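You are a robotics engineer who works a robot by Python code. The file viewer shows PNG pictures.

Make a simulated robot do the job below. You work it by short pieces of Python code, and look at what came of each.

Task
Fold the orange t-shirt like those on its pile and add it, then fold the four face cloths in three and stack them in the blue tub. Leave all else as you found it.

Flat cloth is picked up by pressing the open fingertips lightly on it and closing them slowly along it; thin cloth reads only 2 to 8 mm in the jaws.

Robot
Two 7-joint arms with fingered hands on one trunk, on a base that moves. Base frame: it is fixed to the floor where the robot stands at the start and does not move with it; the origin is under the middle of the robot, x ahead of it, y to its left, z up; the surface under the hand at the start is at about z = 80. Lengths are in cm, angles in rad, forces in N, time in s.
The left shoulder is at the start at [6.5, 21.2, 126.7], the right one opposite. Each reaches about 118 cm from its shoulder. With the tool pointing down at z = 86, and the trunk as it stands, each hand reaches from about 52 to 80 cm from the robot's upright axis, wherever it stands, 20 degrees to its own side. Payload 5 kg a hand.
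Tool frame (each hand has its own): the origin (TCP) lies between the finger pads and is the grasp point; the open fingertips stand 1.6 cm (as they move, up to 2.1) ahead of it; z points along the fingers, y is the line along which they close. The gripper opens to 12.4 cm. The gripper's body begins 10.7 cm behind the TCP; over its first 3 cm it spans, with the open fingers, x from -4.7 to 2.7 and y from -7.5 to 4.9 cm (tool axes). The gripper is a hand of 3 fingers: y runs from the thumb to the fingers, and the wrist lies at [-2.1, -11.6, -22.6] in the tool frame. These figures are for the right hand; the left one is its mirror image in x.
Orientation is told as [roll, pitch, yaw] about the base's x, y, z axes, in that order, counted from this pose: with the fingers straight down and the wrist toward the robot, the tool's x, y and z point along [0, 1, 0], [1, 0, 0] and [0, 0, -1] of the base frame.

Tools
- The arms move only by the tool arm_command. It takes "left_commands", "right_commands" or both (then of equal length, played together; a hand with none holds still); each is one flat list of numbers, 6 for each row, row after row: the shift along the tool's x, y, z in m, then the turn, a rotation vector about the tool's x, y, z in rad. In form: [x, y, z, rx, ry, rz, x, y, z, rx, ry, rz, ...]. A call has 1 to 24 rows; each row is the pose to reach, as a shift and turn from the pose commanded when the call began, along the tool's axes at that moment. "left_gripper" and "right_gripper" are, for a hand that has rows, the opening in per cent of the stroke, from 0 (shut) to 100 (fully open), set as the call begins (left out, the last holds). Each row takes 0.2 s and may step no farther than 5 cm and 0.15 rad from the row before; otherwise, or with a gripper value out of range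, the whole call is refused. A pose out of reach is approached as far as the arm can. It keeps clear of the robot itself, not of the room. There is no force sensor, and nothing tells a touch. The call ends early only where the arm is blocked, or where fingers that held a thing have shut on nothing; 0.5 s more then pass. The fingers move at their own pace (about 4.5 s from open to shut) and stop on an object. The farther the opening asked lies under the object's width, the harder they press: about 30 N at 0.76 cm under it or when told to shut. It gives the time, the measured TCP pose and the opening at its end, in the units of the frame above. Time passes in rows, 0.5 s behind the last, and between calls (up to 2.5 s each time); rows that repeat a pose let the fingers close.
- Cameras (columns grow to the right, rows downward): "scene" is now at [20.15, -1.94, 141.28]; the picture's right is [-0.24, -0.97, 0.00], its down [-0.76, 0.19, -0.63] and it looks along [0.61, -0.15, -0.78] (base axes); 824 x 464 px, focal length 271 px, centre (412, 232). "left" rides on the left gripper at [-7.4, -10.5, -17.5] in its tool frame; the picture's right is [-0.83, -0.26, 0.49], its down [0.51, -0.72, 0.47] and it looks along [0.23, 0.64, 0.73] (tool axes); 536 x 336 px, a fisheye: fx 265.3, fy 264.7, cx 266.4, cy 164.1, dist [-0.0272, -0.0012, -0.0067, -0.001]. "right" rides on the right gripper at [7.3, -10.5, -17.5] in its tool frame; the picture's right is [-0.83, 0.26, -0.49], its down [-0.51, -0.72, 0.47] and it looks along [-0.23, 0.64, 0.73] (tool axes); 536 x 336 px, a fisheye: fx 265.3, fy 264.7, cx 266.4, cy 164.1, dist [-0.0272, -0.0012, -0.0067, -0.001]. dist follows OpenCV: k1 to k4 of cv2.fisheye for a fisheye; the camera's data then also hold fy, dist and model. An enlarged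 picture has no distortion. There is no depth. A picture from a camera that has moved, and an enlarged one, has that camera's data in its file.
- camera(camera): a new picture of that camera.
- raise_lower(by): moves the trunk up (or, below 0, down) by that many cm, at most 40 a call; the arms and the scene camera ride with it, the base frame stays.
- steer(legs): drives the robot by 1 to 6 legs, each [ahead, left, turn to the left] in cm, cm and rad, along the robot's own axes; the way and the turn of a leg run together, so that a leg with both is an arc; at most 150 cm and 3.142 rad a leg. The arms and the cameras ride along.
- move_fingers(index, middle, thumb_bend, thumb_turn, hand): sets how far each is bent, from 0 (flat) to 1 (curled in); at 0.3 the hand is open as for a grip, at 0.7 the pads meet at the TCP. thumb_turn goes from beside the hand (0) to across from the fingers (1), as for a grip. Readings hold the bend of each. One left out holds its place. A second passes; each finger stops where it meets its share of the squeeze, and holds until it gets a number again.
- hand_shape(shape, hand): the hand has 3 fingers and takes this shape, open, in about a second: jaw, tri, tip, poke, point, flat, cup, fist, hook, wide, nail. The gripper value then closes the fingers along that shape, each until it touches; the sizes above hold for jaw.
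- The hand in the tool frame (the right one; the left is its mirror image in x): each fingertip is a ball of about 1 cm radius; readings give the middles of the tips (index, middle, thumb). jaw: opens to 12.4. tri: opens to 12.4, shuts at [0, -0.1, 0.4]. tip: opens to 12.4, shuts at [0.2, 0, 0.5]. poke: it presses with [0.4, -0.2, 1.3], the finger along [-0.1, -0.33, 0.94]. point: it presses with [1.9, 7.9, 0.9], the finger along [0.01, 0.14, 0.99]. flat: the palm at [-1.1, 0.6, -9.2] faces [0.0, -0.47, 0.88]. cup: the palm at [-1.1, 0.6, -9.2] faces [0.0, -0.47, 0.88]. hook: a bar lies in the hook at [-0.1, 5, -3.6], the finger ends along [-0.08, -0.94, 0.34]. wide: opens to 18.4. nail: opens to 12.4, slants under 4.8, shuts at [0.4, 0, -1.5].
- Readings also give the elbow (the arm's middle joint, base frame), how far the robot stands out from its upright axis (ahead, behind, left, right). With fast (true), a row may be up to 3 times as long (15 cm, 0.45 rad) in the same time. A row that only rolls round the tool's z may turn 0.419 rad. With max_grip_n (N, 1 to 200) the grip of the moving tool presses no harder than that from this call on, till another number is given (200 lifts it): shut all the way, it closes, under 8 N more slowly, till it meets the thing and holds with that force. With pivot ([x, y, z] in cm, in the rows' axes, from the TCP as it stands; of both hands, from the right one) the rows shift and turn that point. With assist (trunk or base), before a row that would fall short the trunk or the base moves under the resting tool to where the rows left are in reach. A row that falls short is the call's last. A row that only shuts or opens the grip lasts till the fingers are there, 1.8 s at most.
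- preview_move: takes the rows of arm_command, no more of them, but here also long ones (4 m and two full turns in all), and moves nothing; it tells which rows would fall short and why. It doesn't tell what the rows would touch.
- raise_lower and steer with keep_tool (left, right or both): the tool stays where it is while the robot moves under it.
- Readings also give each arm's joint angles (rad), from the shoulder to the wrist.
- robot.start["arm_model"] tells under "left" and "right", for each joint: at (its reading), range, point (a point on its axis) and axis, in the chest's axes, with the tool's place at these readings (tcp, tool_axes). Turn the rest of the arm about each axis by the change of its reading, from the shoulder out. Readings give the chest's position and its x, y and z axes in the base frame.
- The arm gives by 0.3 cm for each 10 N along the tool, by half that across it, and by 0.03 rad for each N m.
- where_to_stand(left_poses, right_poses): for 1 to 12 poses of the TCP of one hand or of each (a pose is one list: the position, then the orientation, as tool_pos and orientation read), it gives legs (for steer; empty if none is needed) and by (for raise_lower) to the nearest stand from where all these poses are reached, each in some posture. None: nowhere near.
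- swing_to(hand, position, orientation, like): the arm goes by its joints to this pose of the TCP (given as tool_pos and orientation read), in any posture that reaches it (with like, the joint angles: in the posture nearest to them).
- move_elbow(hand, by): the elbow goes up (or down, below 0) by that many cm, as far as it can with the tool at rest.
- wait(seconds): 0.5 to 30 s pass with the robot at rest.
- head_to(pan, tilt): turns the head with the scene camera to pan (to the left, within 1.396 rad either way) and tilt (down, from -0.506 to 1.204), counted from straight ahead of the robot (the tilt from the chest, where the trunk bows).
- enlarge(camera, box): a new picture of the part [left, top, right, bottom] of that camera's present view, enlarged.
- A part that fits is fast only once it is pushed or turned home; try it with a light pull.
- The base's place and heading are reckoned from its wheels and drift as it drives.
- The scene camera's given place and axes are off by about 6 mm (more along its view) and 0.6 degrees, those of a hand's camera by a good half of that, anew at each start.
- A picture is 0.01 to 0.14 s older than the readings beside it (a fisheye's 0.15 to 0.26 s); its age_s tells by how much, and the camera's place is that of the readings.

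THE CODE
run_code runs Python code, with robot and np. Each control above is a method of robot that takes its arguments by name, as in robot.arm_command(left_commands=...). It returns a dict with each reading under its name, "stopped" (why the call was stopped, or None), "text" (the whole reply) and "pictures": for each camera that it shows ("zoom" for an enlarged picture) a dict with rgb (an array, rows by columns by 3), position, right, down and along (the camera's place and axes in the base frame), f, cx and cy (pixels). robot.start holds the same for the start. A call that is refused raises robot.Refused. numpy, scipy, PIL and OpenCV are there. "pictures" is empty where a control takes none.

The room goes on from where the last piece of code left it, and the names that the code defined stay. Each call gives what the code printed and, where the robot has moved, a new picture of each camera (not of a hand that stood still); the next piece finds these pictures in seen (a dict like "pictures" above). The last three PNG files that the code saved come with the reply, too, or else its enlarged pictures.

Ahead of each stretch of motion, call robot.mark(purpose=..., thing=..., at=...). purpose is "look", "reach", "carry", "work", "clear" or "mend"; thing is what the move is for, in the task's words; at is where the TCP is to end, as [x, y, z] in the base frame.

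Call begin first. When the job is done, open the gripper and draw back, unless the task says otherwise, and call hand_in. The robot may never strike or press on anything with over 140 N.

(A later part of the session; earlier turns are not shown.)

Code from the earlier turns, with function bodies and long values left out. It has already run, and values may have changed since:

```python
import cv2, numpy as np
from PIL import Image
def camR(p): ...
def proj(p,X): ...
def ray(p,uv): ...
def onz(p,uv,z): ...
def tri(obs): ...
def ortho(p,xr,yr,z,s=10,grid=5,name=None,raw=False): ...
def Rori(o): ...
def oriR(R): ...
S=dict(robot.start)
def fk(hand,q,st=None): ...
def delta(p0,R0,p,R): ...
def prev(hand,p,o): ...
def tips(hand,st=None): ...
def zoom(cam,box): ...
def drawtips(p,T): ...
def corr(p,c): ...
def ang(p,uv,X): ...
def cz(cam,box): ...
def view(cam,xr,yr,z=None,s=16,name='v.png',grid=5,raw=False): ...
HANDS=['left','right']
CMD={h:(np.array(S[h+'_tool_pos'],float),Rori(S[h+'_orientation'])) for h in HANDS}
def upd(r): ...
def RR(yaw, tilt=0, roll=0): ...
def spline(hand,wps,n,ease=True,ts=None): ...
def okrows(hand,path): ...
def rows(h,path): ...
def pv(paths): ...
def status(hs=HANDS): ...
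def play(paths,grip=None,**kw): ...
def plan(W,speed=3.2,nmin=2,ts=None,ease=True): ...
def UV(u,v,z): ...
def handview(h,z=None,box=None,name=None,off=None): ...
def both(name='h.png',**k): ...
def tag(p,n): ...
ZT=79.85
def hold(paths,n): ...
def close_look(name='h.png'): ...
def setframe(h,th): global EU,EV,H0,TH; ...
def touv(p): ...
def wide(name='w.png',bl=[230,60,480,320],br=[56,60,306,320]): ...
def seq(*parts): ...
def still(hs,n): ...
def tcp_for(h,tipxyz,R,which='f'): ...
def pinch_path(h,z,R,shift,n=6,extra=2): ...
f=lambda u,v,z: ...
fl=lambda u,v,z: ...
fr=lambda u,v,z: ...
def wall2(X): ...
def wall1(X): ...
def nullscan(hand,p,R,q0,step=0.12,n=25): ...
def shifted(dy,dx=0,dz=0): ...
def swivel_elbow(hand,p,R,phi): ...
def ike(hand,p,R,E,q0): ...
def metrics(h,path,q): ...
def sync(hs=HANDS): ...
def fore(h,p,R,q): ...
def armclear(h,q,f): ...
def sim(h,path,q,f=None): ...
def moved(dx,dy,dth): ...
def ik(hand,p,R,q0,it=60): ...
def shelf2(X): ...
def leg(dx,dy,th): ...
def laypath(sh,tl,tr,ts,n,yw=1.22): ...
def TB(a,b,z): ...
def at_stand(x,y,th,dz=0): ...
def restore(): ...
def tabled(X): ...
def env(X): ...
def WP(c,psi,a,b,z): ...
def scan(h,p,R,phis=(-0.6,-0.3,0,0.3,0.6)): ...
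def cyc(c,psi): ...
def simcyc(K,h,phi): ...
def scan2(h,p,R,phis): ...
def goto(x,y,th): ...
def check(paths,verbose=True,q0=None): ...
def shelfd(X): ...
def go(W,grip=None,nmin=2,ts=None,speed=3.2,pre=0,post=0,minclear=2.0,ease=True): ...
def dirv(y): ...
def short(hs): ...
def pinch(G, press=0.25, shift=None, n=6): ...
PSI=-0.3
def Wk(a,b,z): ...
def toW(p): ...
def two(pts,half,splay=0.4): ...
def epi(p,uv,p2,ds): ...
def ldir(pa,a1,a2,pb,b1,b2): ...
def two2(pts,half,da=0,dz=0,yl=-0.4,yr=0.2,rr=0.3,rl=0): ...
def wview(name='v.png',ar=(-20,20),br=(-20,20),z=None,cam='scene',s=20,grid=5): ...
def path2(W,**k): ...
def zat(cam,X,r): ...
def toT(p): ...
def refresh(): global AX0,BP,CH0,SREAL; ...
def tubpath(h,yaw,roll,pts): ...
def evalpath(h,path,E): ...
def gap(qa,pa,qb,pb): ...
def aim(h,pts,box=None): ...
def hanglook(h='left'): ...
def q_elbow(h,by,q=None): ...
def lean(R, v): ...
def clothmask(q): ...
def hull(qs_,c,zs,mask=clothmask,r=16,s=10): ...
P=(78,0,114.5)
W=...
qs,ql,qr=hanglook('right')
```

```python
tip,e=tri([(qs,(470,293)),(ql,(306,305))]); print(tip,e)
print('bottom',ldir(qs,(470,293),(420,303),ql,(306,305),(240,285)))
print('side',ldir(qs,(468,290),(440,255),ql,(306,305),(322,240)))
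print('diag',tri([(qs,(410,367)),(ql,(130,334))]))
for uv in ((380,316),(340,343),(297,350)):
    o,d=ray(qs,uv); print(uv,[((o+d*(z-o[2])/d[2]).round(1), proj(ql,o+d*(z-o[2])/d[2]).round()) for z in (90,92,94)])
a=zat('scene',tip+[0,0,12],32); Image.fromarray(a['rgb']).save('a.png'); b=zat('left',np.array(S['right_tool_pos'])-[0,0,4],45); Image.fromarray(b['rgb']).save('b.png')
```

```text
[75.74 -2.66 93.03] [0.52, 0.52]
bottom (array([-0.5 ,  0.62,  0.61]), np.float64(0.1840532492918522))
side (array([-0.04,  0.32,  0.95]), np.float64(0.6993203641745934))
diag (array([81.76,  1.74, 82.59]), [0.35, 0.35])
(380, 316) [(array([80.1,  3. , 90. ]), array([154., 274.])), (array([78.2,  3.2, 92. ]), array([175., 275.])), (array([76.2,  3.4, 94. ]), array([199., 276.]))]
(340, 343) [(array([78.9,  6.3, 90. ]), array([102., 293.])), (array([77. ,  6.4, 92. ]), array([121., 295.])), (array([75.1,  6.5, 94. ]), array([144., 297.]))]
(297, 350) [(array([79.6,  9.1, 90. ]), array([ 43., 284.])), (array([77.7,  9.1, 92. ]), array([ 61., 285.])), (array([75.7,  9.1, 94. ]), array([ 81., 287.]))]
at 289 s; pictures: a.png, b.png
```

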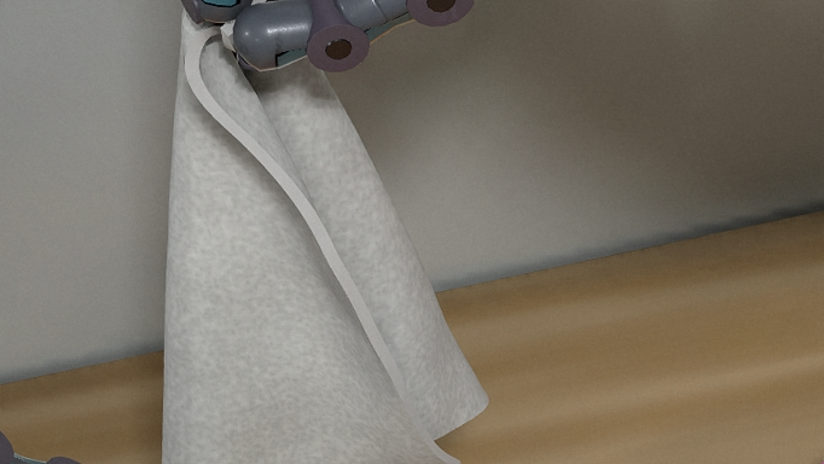

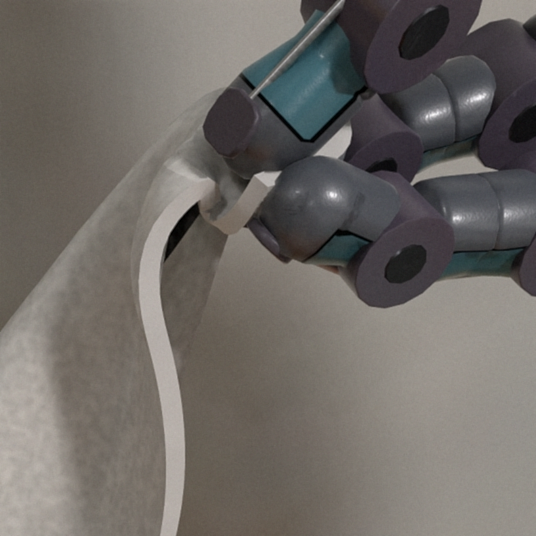

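```python
qs=zat('scene',tip+[0,2,2],22); ql=zat('left',tip+[0,2,2],50)
Image.fromarray(qs['rgb']).save('a.png'); Image.fromarray(ql['rgb']).save('b.png')
for yaw,ro in ((-0.9,0.8),(-0.8,0.5),(-1.0,0.6),(-0.7,0.7)):
    R=RR(yaw,0.05,ro); gp=tip+[0.3,2.5,1.9]
    print(yaw,ro,R[:,2]); check(plan({'left':[(gp-6.5*R[:,2],R),(gp,R)],'right':[CMD['right']]*2},ts=[4,5]))
```

```text
-0.9 0.8 [ 0.58  0.42 -0.7 ]
left err 0.001 shL 10.8 shR 48.4 tab 10.2 wall 23.3 q [ 1.06  0.54 -1.16  2.01 -0.06 -1.58  0.32] elbow [ 55.53  44.12 104.22]
right err 0.001 shL 18.0 shR 15.7 tab 34.4 wall 20.3 q [ 1.58  0.38 -1.14  1.75  1.13 -1.77  2.51] elbow [ 40.77 -34.67 122.92]
arm gap 7.8
-0.8 0.5 [ 0.37  0.3  -0.88]
left err 0.001 shL 10.6 shR 54.1 tab 11.0 wall 22.9 q [ 1.04  0.56 -1.02  2.    0.18 -1.54  0.44] elbow [ 55.28  45.26 104.31]
right err 0.001 shL 18.0 shR 15.7 tab 34.4 wall 20.3 q [ 1.58  0.38 -1.14  1.75  1.13 -1.77  2.51] elbow [ 40.77 -34.67 122.92]
arm gap 5.5
-1.0 0.6 [ 0.5   0.27 -0.82]
left err 0.001 shL 10.7 shR 54.8 tab 11.6 wall 23.2 q [ 1.03  0.61 -1.04  2.04  0.17 -1.42  0.28] elbow [ 54.93  47.49 104.8 ]
right err 0.001 shL 18.0 shR 15.7 tab 34.4 wall 20.3 q [ 1.58  0.38 -1.14  1.75  1.13 -1.77  2.51] elbow [ 40.77 -34.67 122.92]
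arm gap 7.0
-0.7 0.7 [ 0.44  0.47 -0.76]
left err 0.001 shL 10.4 shR 47.5 tab 9.8 wall 23.0 q [ 1.59  0.55 -1.73  1.96  0.33 -1.64  0.94] elbow [ 65.03  40.85 122.06]
right err 0.001 shL 18.0 shR 15.7 tab 34.4 wall 20.3 q [ 1.58  0.38 -1.14  1.75  1.13 -1.77  2.51] elbow [ 40.77 -34.67 122.92]
arm gap 4.4
at 289 s; pictures: a.png, b.png
```

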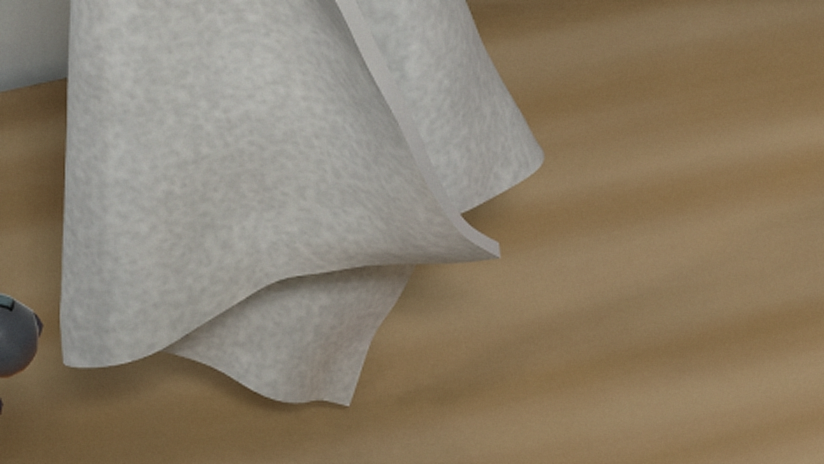

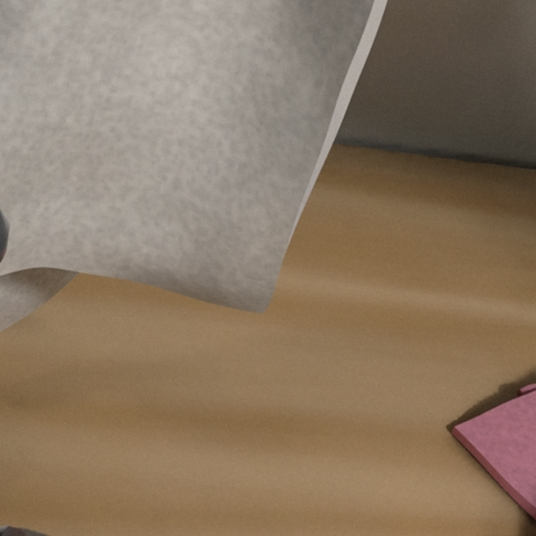

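```python
tip,e=tri([(qs,(499,257)),(ql,(266,313))]); print(tip,e)
Xb,e=tri([(qs,(290,278)),(ql,(40,268))]); print('bottom pt',Xb,e)
print('side',ldir(qs,(440,195),(350,20),ql,(305,205),(370,20)))
bd=(Xb-tip)/np.linalg.norm(Xb-tip); sd=np.array([-0.1,0.35,0.93]); GP=tip+1.9*bd+2.0*sd; Rg=RR(-0.88,0.05,0.72); print(bd,GP)
pre=GP-6.5*Rg[:,2]
r=go({'left':[((67.5,3,100),RR(-0.45,0.08,-0.1)),(pre,Rg)]},grip={'left':34}); short(['left'])
qs,ql=aim('left',[tip,GP])
```

```text
[76.1  -2.74 92.5 ] [0.08, 0.08]
bottom pt [79.59  2.4  90.8 ] [0.08, 0.08]
side (array([0.02, 0.18, 0.98]), np.float64(0.6412559818062954))
[ 0.54  0.8  -0.26] [76.93 -0.53 93.86]
left err 0.001 shL 10.7 shR 49.8 tab 12.6 wall 25.3 q [ 1.15  0.5  -1.18  2.05  0.05 -1.68  0.39] elbow [ 57.85  41.17 106.45]
left [73.48 -3.1  98.75] lag 0.01 open 4.03 tips y [3.1, 3.08, -3.19] z [98.08 99.52 98.31] elbow [57.72, 41.01, 106.22]
at 293 s; pictures: scene, left, c.png, a.png
```

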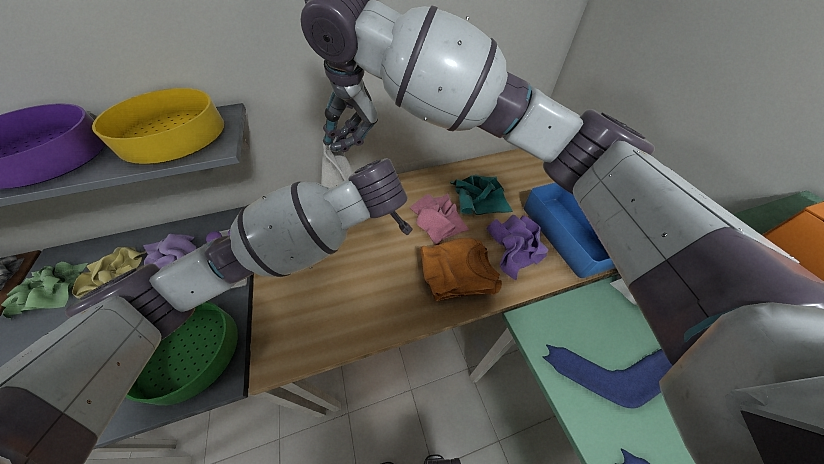

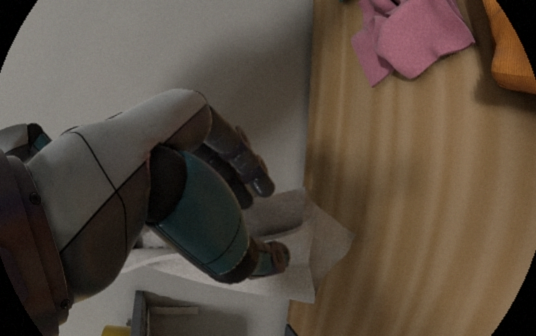

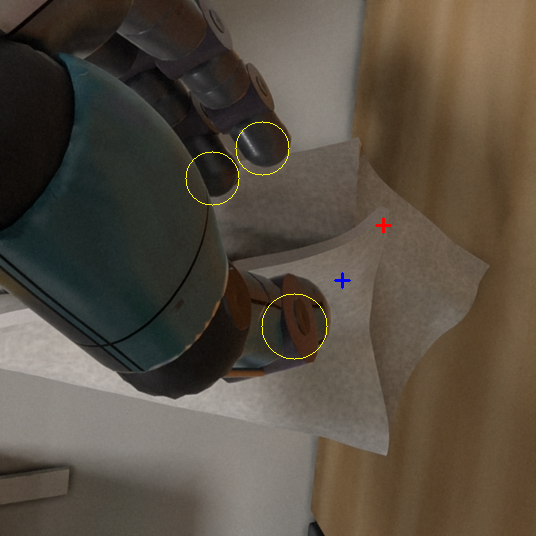

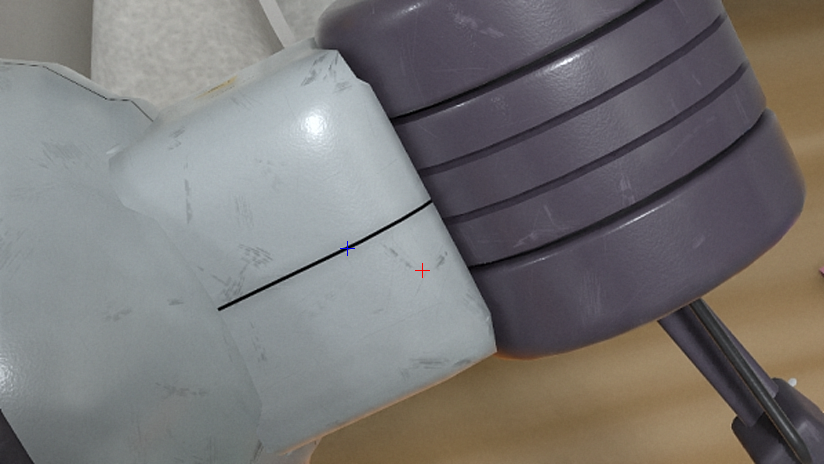

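```python
o,d=ray(ql,(383,208)); t2=o+d*((tip-o)@d); print(t2-tip)
GP2=GP+(t2-tip)
r=go({'left':[(GP2,Rg)]},nmin=4)
r=play(still(['left'],7),grip={'left':0}); short(['left'])
im,q=handview('left',box=[176,130,356,320]); Image.fromarray(im).save('c.png')
```

```text
[ 0.07 -0.69  0.  ]
left err 0.000 shL 17.6 shR 50.4 tab 18.6 wall 22.1 q [ 1.1   0.54 -1.18  1.96  0.02 -1.54  0.4 ] elbow [ 56.63  43.8  105.57]
left [77.07 -1.15 93.88] lag 0.02 open 0.0 tips y [0.45, 0.2, -1.25] z [92.92 94.66 93.63] elbow [56.71, 43.8, 105.61]
at 298 s; pictures: scene, left, c.png
```

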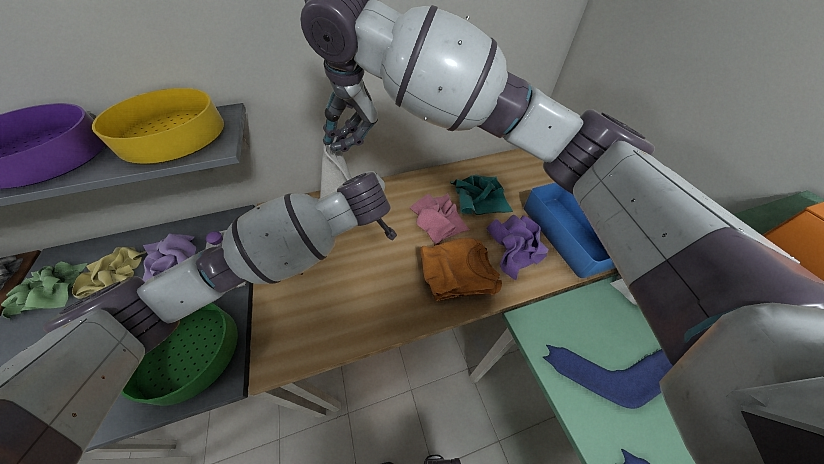

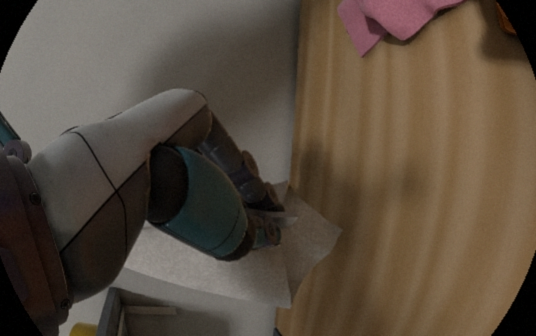

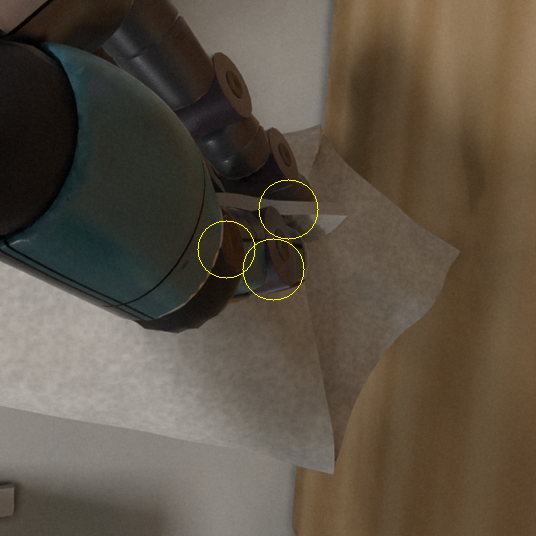

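```python
W1={'left':[((71,2,96.5),RR(-0.9,0.1,0.45)),((67,9,102),RR(-0.9,0.15,0.1)),(Wk(-2,8.2,107),RR(-0.85,0.2,-0.15))],
    'right':[((75,-1.5,114),RR(-1.0,-0.35,0.35)),((69,-3.5,111.5),RR(-0.5,-0.05,0.35)),(Wk(-2,-10.2,107),RR(-0.2,0.15,0.35))]}
pp=plan(W1,ts=[1,2,3.2]); print(len(pp['left']),[round(float(np.linalg.norm(a[0]-b[0])),1) for a,b in zip(pp['left'],pp['right'])]); check(pp); print(pv(pp))
```

```text
19 [20.6, 20.4, 20.2, 19.9, 19.5, 18.9, 18.3, 17.5, 16.6, 16.0, 15.8, 15.8, 16.0, 16.4, 16.9, 17.3, 17.7, 18.1, 18.4]
left err 0.001 shL 13.0 shR 53.5 tab 18.3 wall 22.7 q [ 0.85  1.14 -0.63  2.37  0.98 -1.01  0.61] elbow [ 47.03  69.32 116.58]
right err 0.001 shL 18.1 shR -6.3 tab 34.1 wall 18.2 q [ 1.48  0.91 -1.39  2.38  0.61 -1.16  1.51] elbow [ 20.39 -49.24 122.65]
arm gap 10.1
every row is in reach
at 298 s; pictures: scene
```

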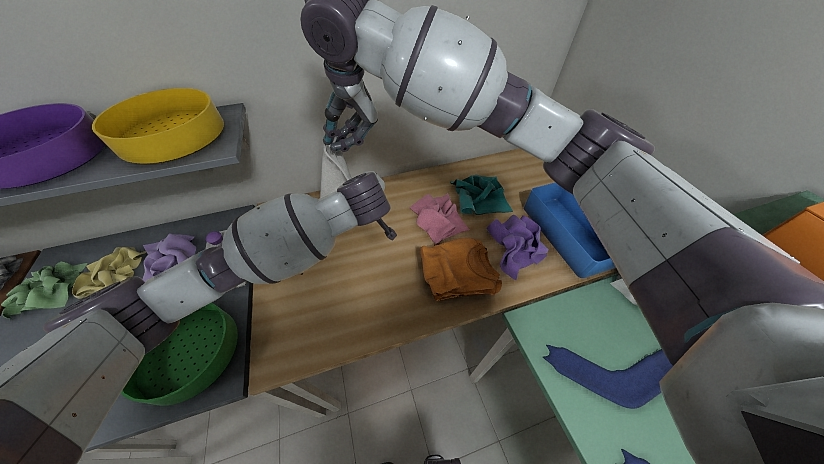

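```python
W1={'left':[((73,3,96.5),RR(-0.9,0.1,0.45)),((72,10.5,103),RR(-0.85,0.15,0.1))],
    'right':[((77.5,-1.5,114),RR(-1.0,-0.35,0.3)),((76,-3,112),RR(-0.45,0.0,0.25))]}
pp=plan(W1,ts=[1,2]); print(len(pp['left']),[round(float(np.linalg.norm(a[0]-b[0])),1) for a,b in zip(pp['left'],pp['right'])]); check(pp)
def endq(h,path,q=None):
    q=np.array(S[h+'_joint angles'] if q is None else q)
    for p,R in path: q,e=ik(h,p,R,q)
    return q
q1=endq('right',pp['right'])
for by in (-15,-20,-24):
    q2=q_elbow('right',by,q1); print(by,fk('right',q2)[2][3],q2)
    keep=dict(CMD); CMD['right']=pp['right'][-1]
    p2=plan({'right':[(Wk(-2,-10.2,107),RR(-0.2,0.15,0.3)),(Wk(1,-10.2,103),RR(-0.15,0.1,0.3)),(Wk(17,-10.2,88),RR(-0.1,0.0,0.2))]}); check(p2,q0={'right':q2}); CMD.update(keep)
```

```text
13 [20.6, 20.5, 20.3, 20.0, 19.5, 18.9, 18.3, 17.6, 17.0, 16.7, 16.5, 16.6, 16.7]
left err 0.001 shL 10.1 shR 53.7 tab 18.5 wall 22.6 q [ 0.96  0.97 -0.77  2.25  0.72 -1.21  0.53] elbow [ 51.12  63.   112.52]
right err 0.001 shL 18.1 shR 11.7 tab 34.6 wall 18.5 q [ 1.68  0.54 -1.37  1.94  0.84 -1.44  1.55] elbow [ 36.51 -40.32 126.89]
arm gap 10.1
-15 [ 36.37 -33.72 111.89] [ 1.3   0.39 -0.92  1.94  0.6  -1.7   1.26]
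right err 0.001 shL 21.8 shR -0.9 tab 17.0 wall 15.8 q [ 1.09  0.53 -1.02  1.67  0.67 -1.1   0.77] elbow [ 27.1  -36.9  105.53]
-20 [ 36.32 -30.39 108.07] [ 1.21  0.32 -0.8   1.94  0.51 -1.76  1.15]
right err 0.001 shL 21.8 shR 3.2 tab 14.3 wall 15.8 q [ 1.02  0.49 -0.91  1.67  0.63 -1.14  0.7 ] elbow [ 26.47 -34.95 103.01]
-24 [ 36.32 -30.39 108.07] [ 1.21  0.32 -0.8   1.94  0.51 -1.76  1.15]
right err 0.001 shL 21.8 shR 3.2 tab 14.3 wall 15.8 q [ 1.02  0.49 -0.91  1.67  0.63 -1.14  0.7 ] elbow [ 26.47 -34.95 103.01]
at 298 s; pictures: none, as the robot has not moved
```

```python
W1={'left':[((73,3,96.5),RR(-0.9,0.1,0.45)),((74,12.5,105.5),RR(-0.85,0.18,0.0))],
    'right':[((77.5,-1.5,114),RR(-1.0,-0.3,0.3)),((74,-4.5,110.5),RR(-0.25,0.25,0.3))]}
pp=plan(W1,ts=[1,2.3]); print(len(pp['left']),[round(float(np.linalg.norm(a[0]-b[0])),1) for a,b in zip(pp['left'],pp['right'])]); check(pp)
q1=endq('right',pp['right'])
for by in (-22,-26,-30):
    q2=q_elbow('right',by,q1); print(by,fk('right',q2)[2][3],q2)
    keep=dict(CMD); CMD['right']=pp['right'][-1]
    p2=plan({'right':[(Wk(-2,-10.2,107),RR(-0.2,0.15,0.3)),(Wk(1,-10.2,103),RR(-0.15,0.1,0.3)),(Wk(17,-10.2,88),RR(-0.1,0.0,0.2))]}); check(p2,q0={'right':q2}); CMD.update(keep)
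```

```text
17 [20.6, 20.5, 20.4, 20.2, 19.9, 19.5, 19.0, 18.5, 17.8, 17.0, 16.5, 16.2, 16.2, 16.4, 16.8, 17.2, 17.7]
left err 0.001 shL 6.5 shR 53.6 tab 18.5 wall 22.5 q [ 0.96  1.05 -0.71  2.21  0.9  -1.09  0.48] elbow [ 50.14  65.73 115.07]
right err 0.001 shL 18.0 shR 4.0 tab 34.7 wall 18.8 q [ 1.62  0.7  -1.44  2.1   0.59 -1.16  1.5 ] elbow [ 30.27 -44.86 125.22]
arm gap 9.7
-22 [ 28.59 -33.63 103.38] [ 1.04  0.44 -0.75  2.1   0.43 -1.45  0.97]
right err 0.001 shL 24.1 shR 6.8 tab 12.2 wall 15.8 q [ 0.97  0.45 -0.83  1.67  0.6  -1.18  0.64] elbow [ 26.03 -33.17 101.09]
-26 [ 28.48 -28.51  99.23] [ 0.95  0.33 -0.61  2.1   0.37 -1.51  0.82]
right err 0.001 shL 24.1 shR 14.1 tab 7.8 wall 15.8 q [ 0.88  0.36 -0.67  1.67  0.53 -1.25  0.52] elbow [ 25.39 -28.96  97.54]
-30 [ 28.55 -20.9   95.23] [ 0.85  0.16 -0.46  2.1   0.27 -1.58  0.63]
right err 0.001 shL 24.1 shR 22.4 tab 3.0 wall 15.8 q [ 0.78  0.23 -0.48  1.67  0.43 -1.33  0.36] elbow [ 25.1  -22.69  94.  ]
at 298 s; pictures: none, as the robot has not moved
```

```python
W1['right'][-1]=((76,-3.8,110.5),RR(-0.3,0.2,0.3))
robot.mark(purpose='mend',thing='grey face cloth',at=list(Wk(17,-10.2,88)))
r=go(W1,ts=[1,2.3],minclear=5)
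r=robot.move_elbow(hand='right',by=-26); upd(r); print(r['stopped'],S['right_elbow']); short(HANDS)
qs=cz('scene',[270,130,450,290]); Image.fromarray(qs['rgb']).save('a.png'); wide()
```

```text
left err 0.001 shL 6.5 shR 53.6 tab 18.5 wall 22.6 q [ 0.96  1.04 -0.71  2.21  0.9  -1.09  0.48] elbow [ 50.14  65.72 115.07]
right err 0.001 shL 18.1 shR 6.9 tab 34.7 wall 18.8 q [ 1.64  0.64 -1.43  2.04  0.64 -1.21  1.51] elbow [ 32.63 -43.26 125.47]
arm gap 10.0
None [30.92, -25.1, 98.99]
left [ 73.96  12.49 105.48] lag -0.02 open 0.0 tips y [0.5, 0.23, -1.05] z [104.97 104.98 104.92] elbow [50.1, 65.7, 115.01]
right [ 76.    -3.81 110.52] lag 0.02 open 0.0 tips y [1.0, 0.38, -0.81] z [110.38 109.71 109.93] elbow [30.92, -25.1, 98.99]
at 304 s; pictures: scene, right, left, a.png, w.png
```

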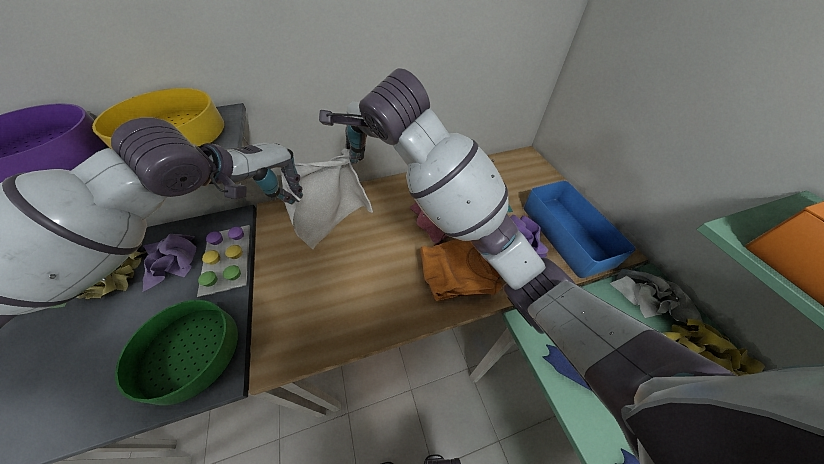

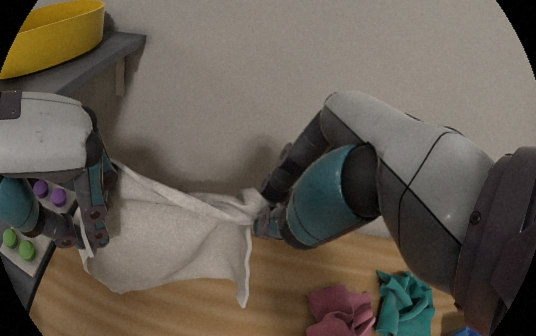

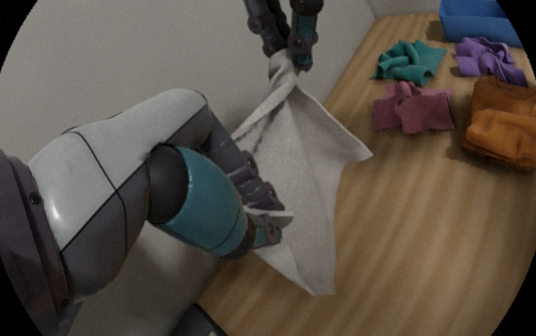

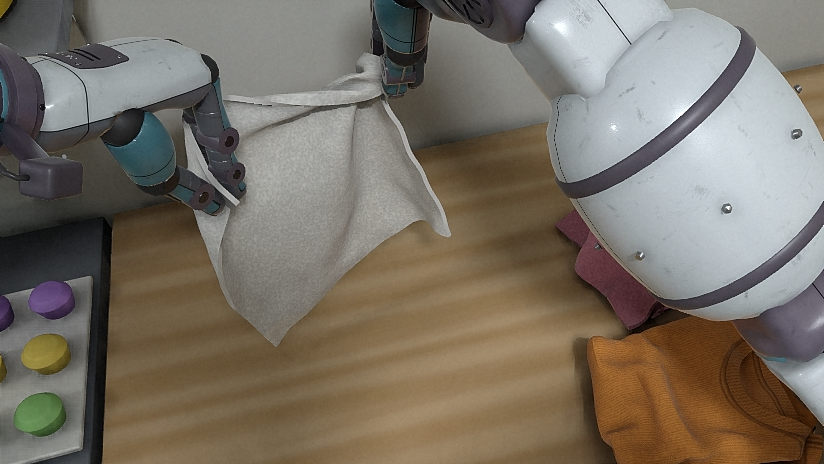

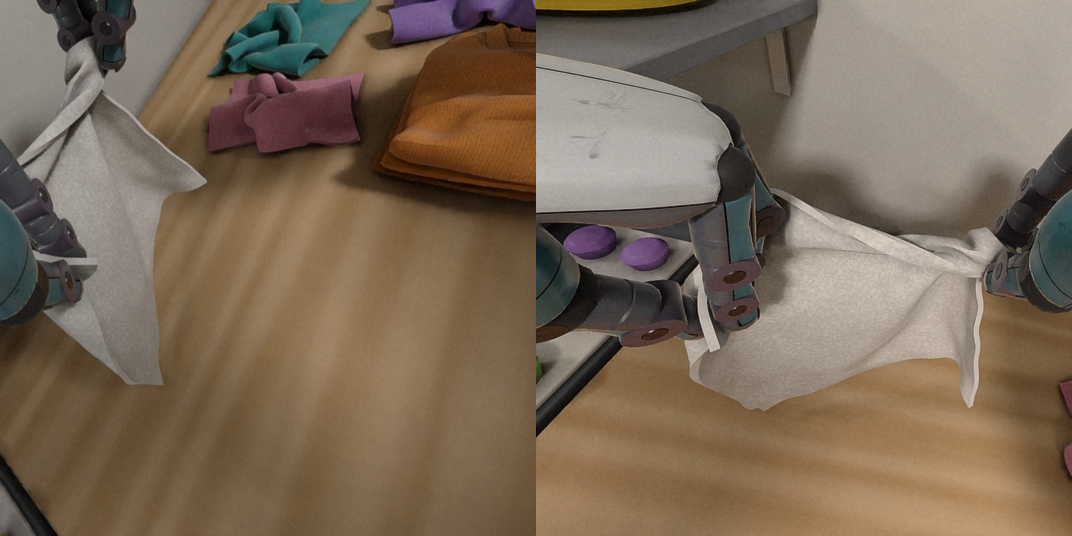

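```python
ql=cz('left',[230,60,480,320]); qr=cz('right',[56,60,306,320])
for nm,o in (('C',[(qs,(449,236)),(ql,(206,182))]),('D',[(qs,(276,346)),(ql,(162,384))])):
    X,e=tri(o); print(nm,X,toW(X),e)
print(toW(S['left_tool_pos']),toW(S['right_tool_pos']))
def lr(pts,bl,br,da,dz): return {'left':[(Wk(a+da,bl,z+dz),RR(-0.85,t,0.0)) for a,z,t in pts],'right':[(Wk(a,br,z),RR(-0.25,t,0.28)) for a,z,t in pts]}
W=lr([(1,107.5,0.15),(2,103,0.12),(8,97.5,0.1),(15,91,0.05),(19,87,0.0)],8,-9.2,-3.5,0)
pp=plan(W,speed=2.6); print(len(pp['left']),[round(float(np.linalg.norm(a[0]-b[0])),1) for a,b in zip(pp['left'],pp['right'])]); check(pp)
```

```text
C [73.13 -5.06 92.35] [10.45 -6.25] [0.22, 0.22]
D [75.03 13.93 83.69] [ 6.65 12.46] [0.02, 0.02]
[ 6.05 10.76] [12.82 -4.21]
16 [17.1, 17.1, 17.1, 17.1, 17.3, 17.6, 17.5, 17.4, 17.4, 17.4, 17.4, 17.5, 17.5, 17.5, 17.5, 17.6]
left err 0.001 shL 1.4 shR 68.2 tab 20.5 wall 15.2 q [ 0.98  0.77 -0.89  1.75  0.83 -1.04  0.29] elbow [ 53.29  55.08 107.45]
right err 0.001 shL 22.4 shR 17.5 tab 5.8 wall 14.0 q [ 0.84  0.28 -0.6   1.62  0.43 -1.24  0.62] elbow [ 25.75 -25.45  95.76]
arm gap 9.8
at 305 s; pictures: 605_zoom.png, 606_zoom.png
```

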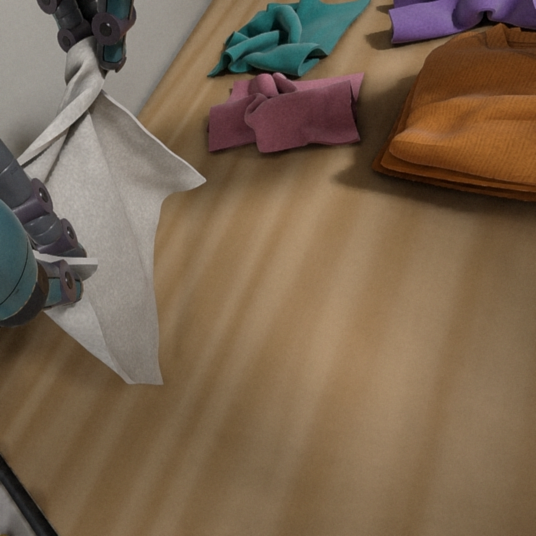

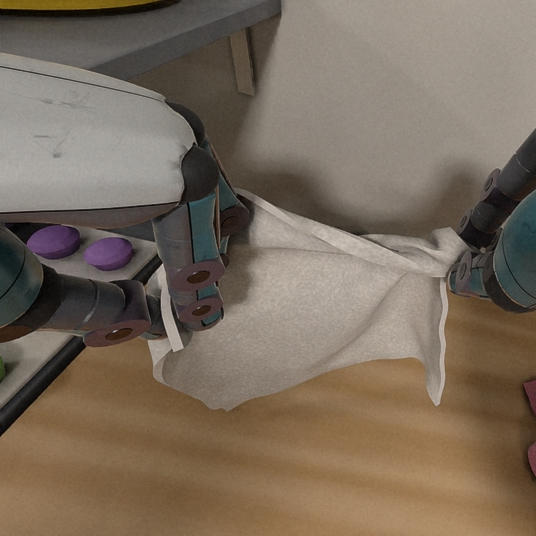

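```python
W={'left':[(Wk(-1.5,8.3,106),RR(-0.8,0.15,0)),(Wk(-0.5,8.0,102),RR(-0.75,0.12,0)),(Wk(5,7.7,97),RR(-0.65,0.1,0)),(Wk(10,7.5,92),RR(-0.6,0.1,0.03)),(Wk(14.5,7.5,87.5),RR(-0.55,0.1,0.05))],
   'right':[(Wk(1.5,-8.6,104.5),RR(-0.25,0.15,0.3)),(Wk(2,-8.9,100),RR(-0.2,0.12,0.3)),(Wk(7,-9.2,95),RR(-0.15,0.1,0.3)),(Wk(12,-9.4,90.3),RR(-0.1,0.1,0.3)),(Wk(16,-9.5,86.3),RR(-0.1,0.1,0.3))]}
pp=plan(W,speed=2.6,ts=[3,4,6,8,10]); print(len(pp['left']),[round(float(np.linalg.norm(a[0]-b[0])),1) for a,b in zip(pp['left'],pp['right'])])
r=go(W,speed=2.6,ts=[3,4,6,8,10],minclear=3); short(HANDS)
im,q=wview(ar=(-15,25)); wide()
```

```text
15 [17.1, 17.0, 16.9, 16.9, 17.1, 17.3, 17.2, 17.1, 17.1, 17.1, 17.1, 17.1, 17.1, 17.1, 17.1]
left err 0.001 shL 7.9 shR 68.6 tab 17.7 wall 17.1 q [ 0.89  0.74 -0.86  1.89  0.43 -1.15  0.71] elbow [ 51.15  54.9  104.74]
right err 0.001 shL 22.3 shR 17.4 tab 5.3 wall 17.5 q [ 0.76  0.36 -0.6   1.7   0.53 -1.1   0.48] elbow [ 21.49 -27.6   94.79]
arm gap 6.9
left [80.67  6.4  87.28] lag -0.22 open 0.0 tips y [0.5, 0.32, -1.05] z [86.68 86.91 86.8 ] elbow [51.31, 54.8, 104.71]
right [77.67 -9.3  86.47] lag 0.17 open 0.0 tips y [1.2, -0.54, -0.52] z [86.24 85.94 86.08] elbow [21.49, -26.89, 94.3]
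at 308 s; pictures: scene, right, left, v.png, w.png
```

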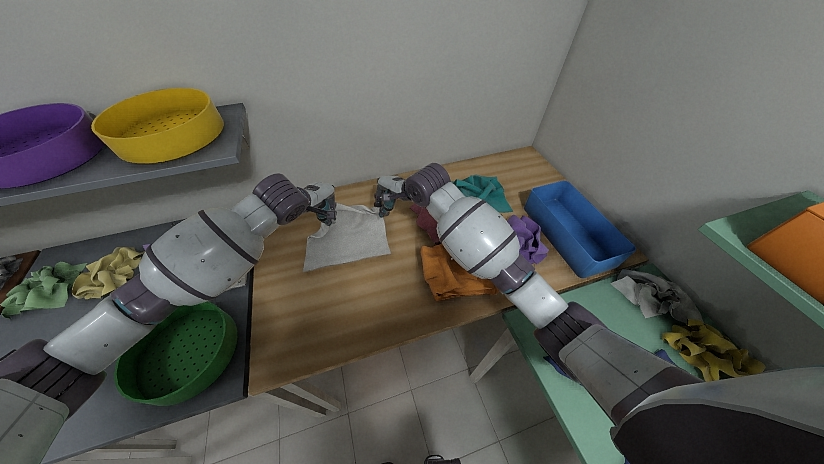

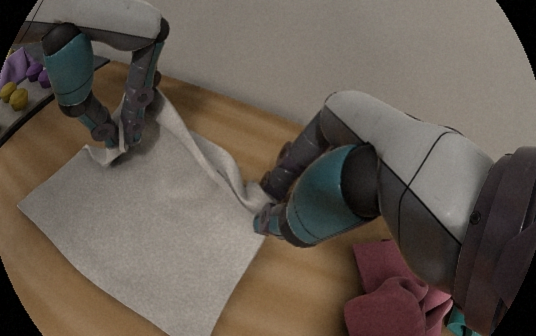

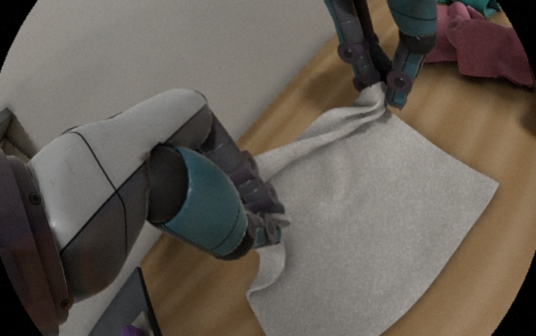

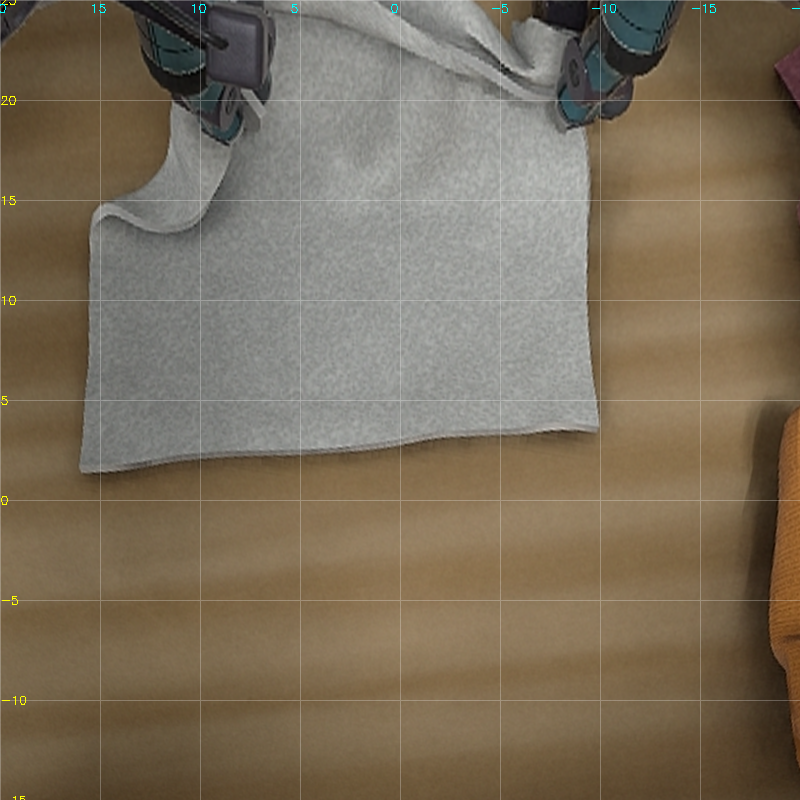

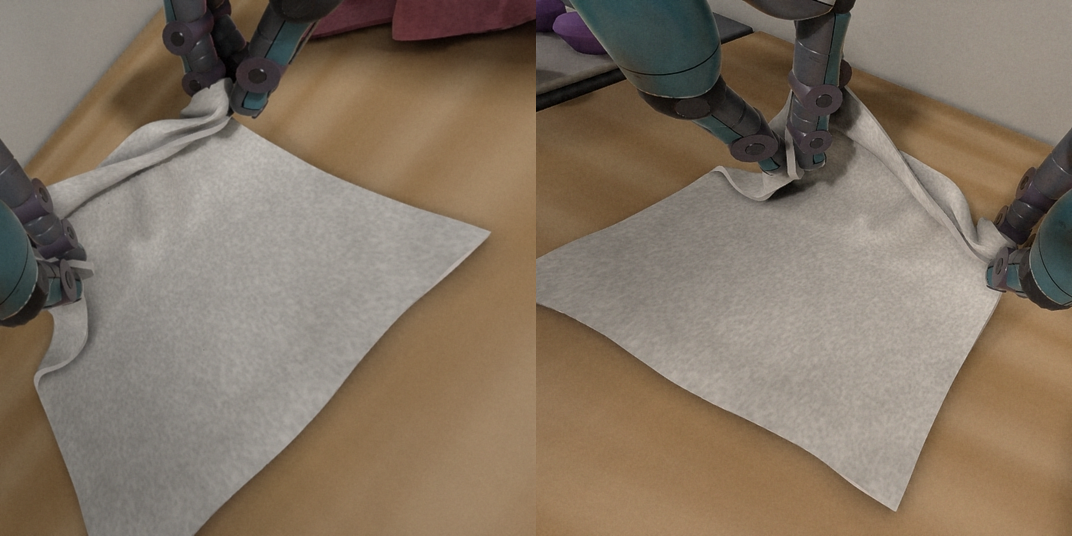

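```python
def corner_pose(tipW,ang,z,d=3.6,tilt=0.0):
    p=np.array(tipW)+d*dirv(ang); return Wk(p[0],p[1],z),RR(PSI+ang,tilt)
pL,RL=corner_pose((1.5,16.0),-0.75,84.6,tilt=0.02); pR,RRt=corner_pose((3.5,-9.9),0.82,84.9)
W={'left':[(Wk(11,8.5,89),RR(-0.65,0.1,0.03)),(Wk(6,12,88),RR(-0.9,0.06)),(pL,RL)],
   'right':[(Wk(13.5,-9.8,89.5),RR(0.0,0.1,0.25)),(Wk(8.5,-8.5,88.5),RR(0.3,0.05,0.1)),(pR,RRt)]}
robot.mark(purpose='reach',thing='grey face cloth',at=list(pR))
r=go(W,pre=3,grip={'left':29,'right':29},ts=[1,2,3],speed=2.6,minclear=4); short(HANDS)
im,q=wview(ar=(-10,30)); qa,qb=both(z=ZT+0.45)
```

```text
left err 0.001 shL 8.1 shR 71.9 tab 17.7 wall 17.1 q [ 0.86  1.04 -0.94  1.97  0.97 -0.83  0.13] elbow [ 48.01  65.98 112.18]
right err 0.001 shL 26.9 shR 14.0 tab 5.9 wall 17.5 q [ 0.83  0.47 -0.81  1.84  0.73 -1.21  0.01] elbow [ 21.19 -32.13  97.52]
arm gap 6.9
left [72.98 15.75 84.6 ] lag 0.00 open 3.62 tips y [2.82, 2.73, -2.85] z [84.15 84.22 84.08] elbow [47.9, 65.99, 112.19]
right [68.54 -4.72 84.87] lag -0.03 open 3.51 tips y [2.7, 2.72, -2.9] z [84.41 84.34 84.53] elbow [21.21, -32.0, 97.51]
at 312 s; pictures: scene, right, left, v.png, h.png
```

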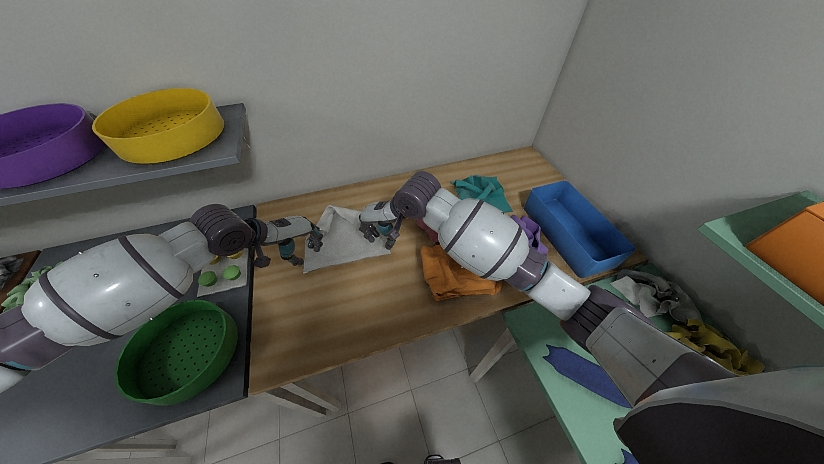

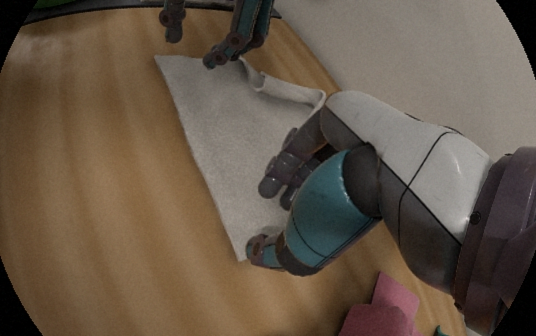

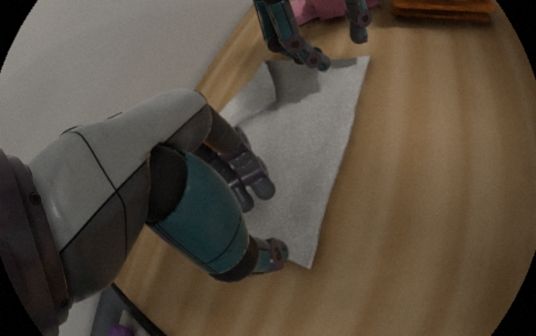

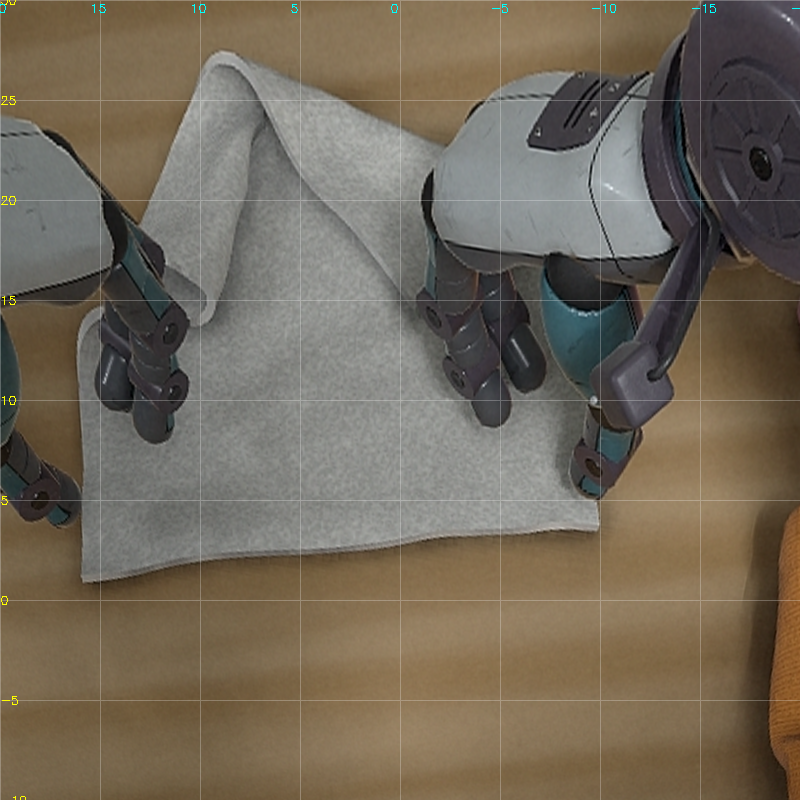

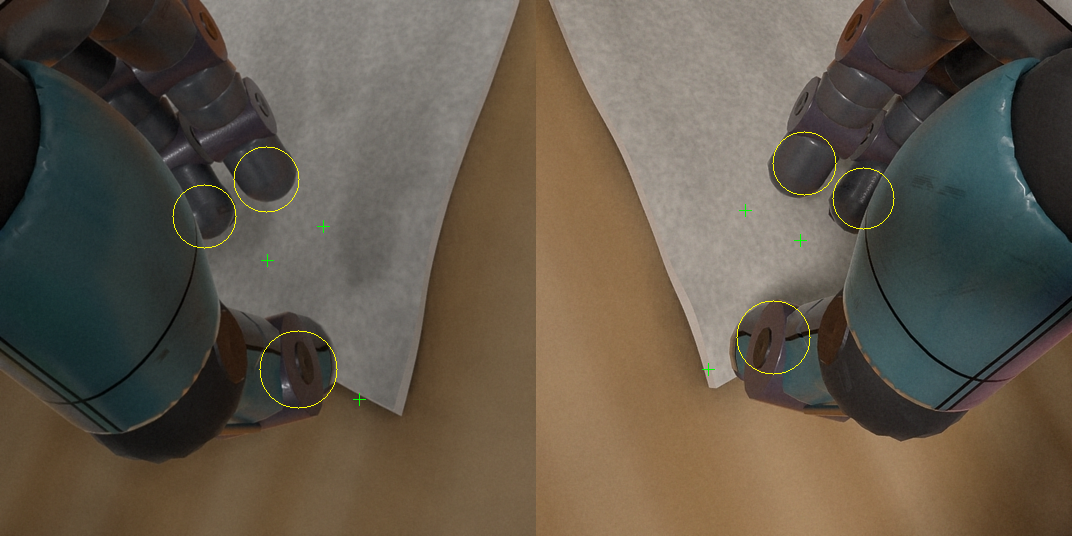

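```python
for h,qq,uv,w in (('left',qa,(400,412),(1.05,15.85)),('right',qb,(713-536,386),(3.55,-9.9))):
    X,e=tri([(qq,uv),(q,proj(q,Wk(*w,ZT+0.5)))]); print(h,X,toW(X),e,'on z',toW(onz(qq,uv,ZT+0.4)),'thumb',toW(tips(h)[2]))
ql=cz('left',[40,40,400,330]) ; a=zat('left',Wk(3.5,-9.9,80.3),30); b=zat('right',Wk(1,16,80.3),30); Image.fromarray(np.hstack([a['rgb'],b['rgb']])).save('c.png')
```

```text
left [69.53 18.59 82.02] [ 0.01 15.27] [0.02, 0.02] on z [ 0.8  15.26] thumb [ 2.04 15.48]
right [66.42 -6.78 78.91] [ 4.55 -9.88] [0.07, 0.07] on z [ 3.91 -9.83] thumb [ 3.9  -9.33]
at 312 s; pictures: c.png
```

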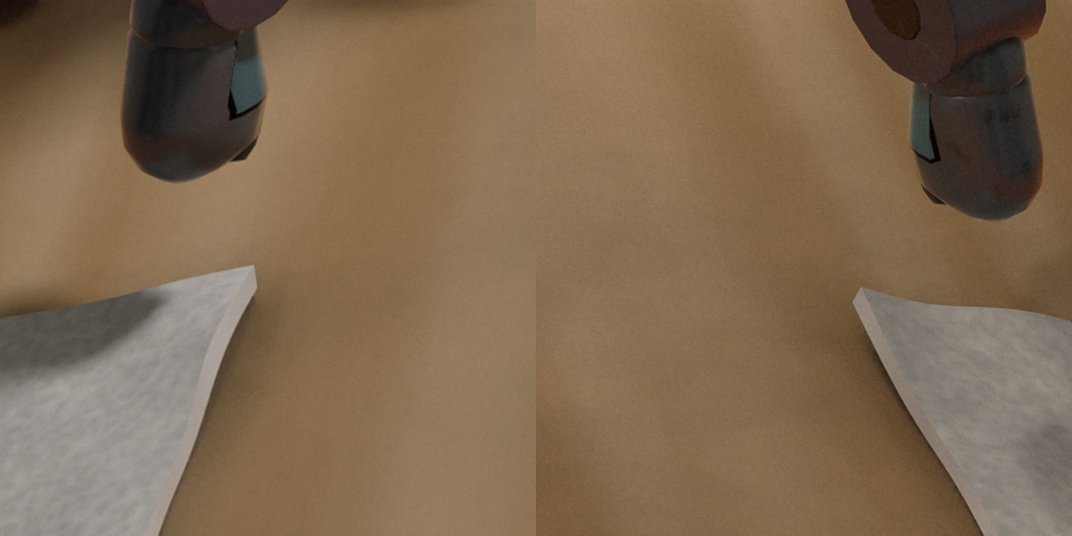

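```python
def shiftW(p,d,z): w=toW(p)+np.array(d); return Wk(w[0],w[1],z)
G={'left':(shiftW(pL,(-0.58,-0.83),81.4),RL),'right':(shiftW(pR,(0.6,0.16),81.78),RRt)}
pinch(G,press=0.35,n=7); close_look()
print(np.linalg.norm(np.array(S['left_tool_pos'])-S['right_tool_pos']))
a=zat('left',S['right_tool_pos'],35); b=zat('right',S['left_tool_pos'],35); Image.fromarray(np.hstack([a['rgb'],b['rgb']])).save('c.png')
```

```text
left [72.21 15.12 81.79] lag 0.39 open 3.65 tips y [2.82, 2.7, -2.9] z [81.34 81.39 81.45] elbow [47.49, 65.17, 110.6]
right [69.11 -4.71 82.11] lag 0.33 open 3.54 tips y [2.7, 2.72, -2.9] z [81.67 81.6  81.75] elbow [20.89, -31.31, 96.89]
left [72.21 15.1  81.67] lag 0.23 open 0.0 tips y [1.05, -0.55, 0.1] z [81.36 81.65 81.55] elbow [47.39, 65.28, 110.61]
right [69.16 -4.56 82.02] lag 0.26 open 0.43 tips y [1.69, 1.2, -0.26] z [81.6  81.67 81.86] elbow [20.89, -31.3, 96.8]
19.898256205004497
at 317 s; pictures: scene, right, left, h.png, c.png
```

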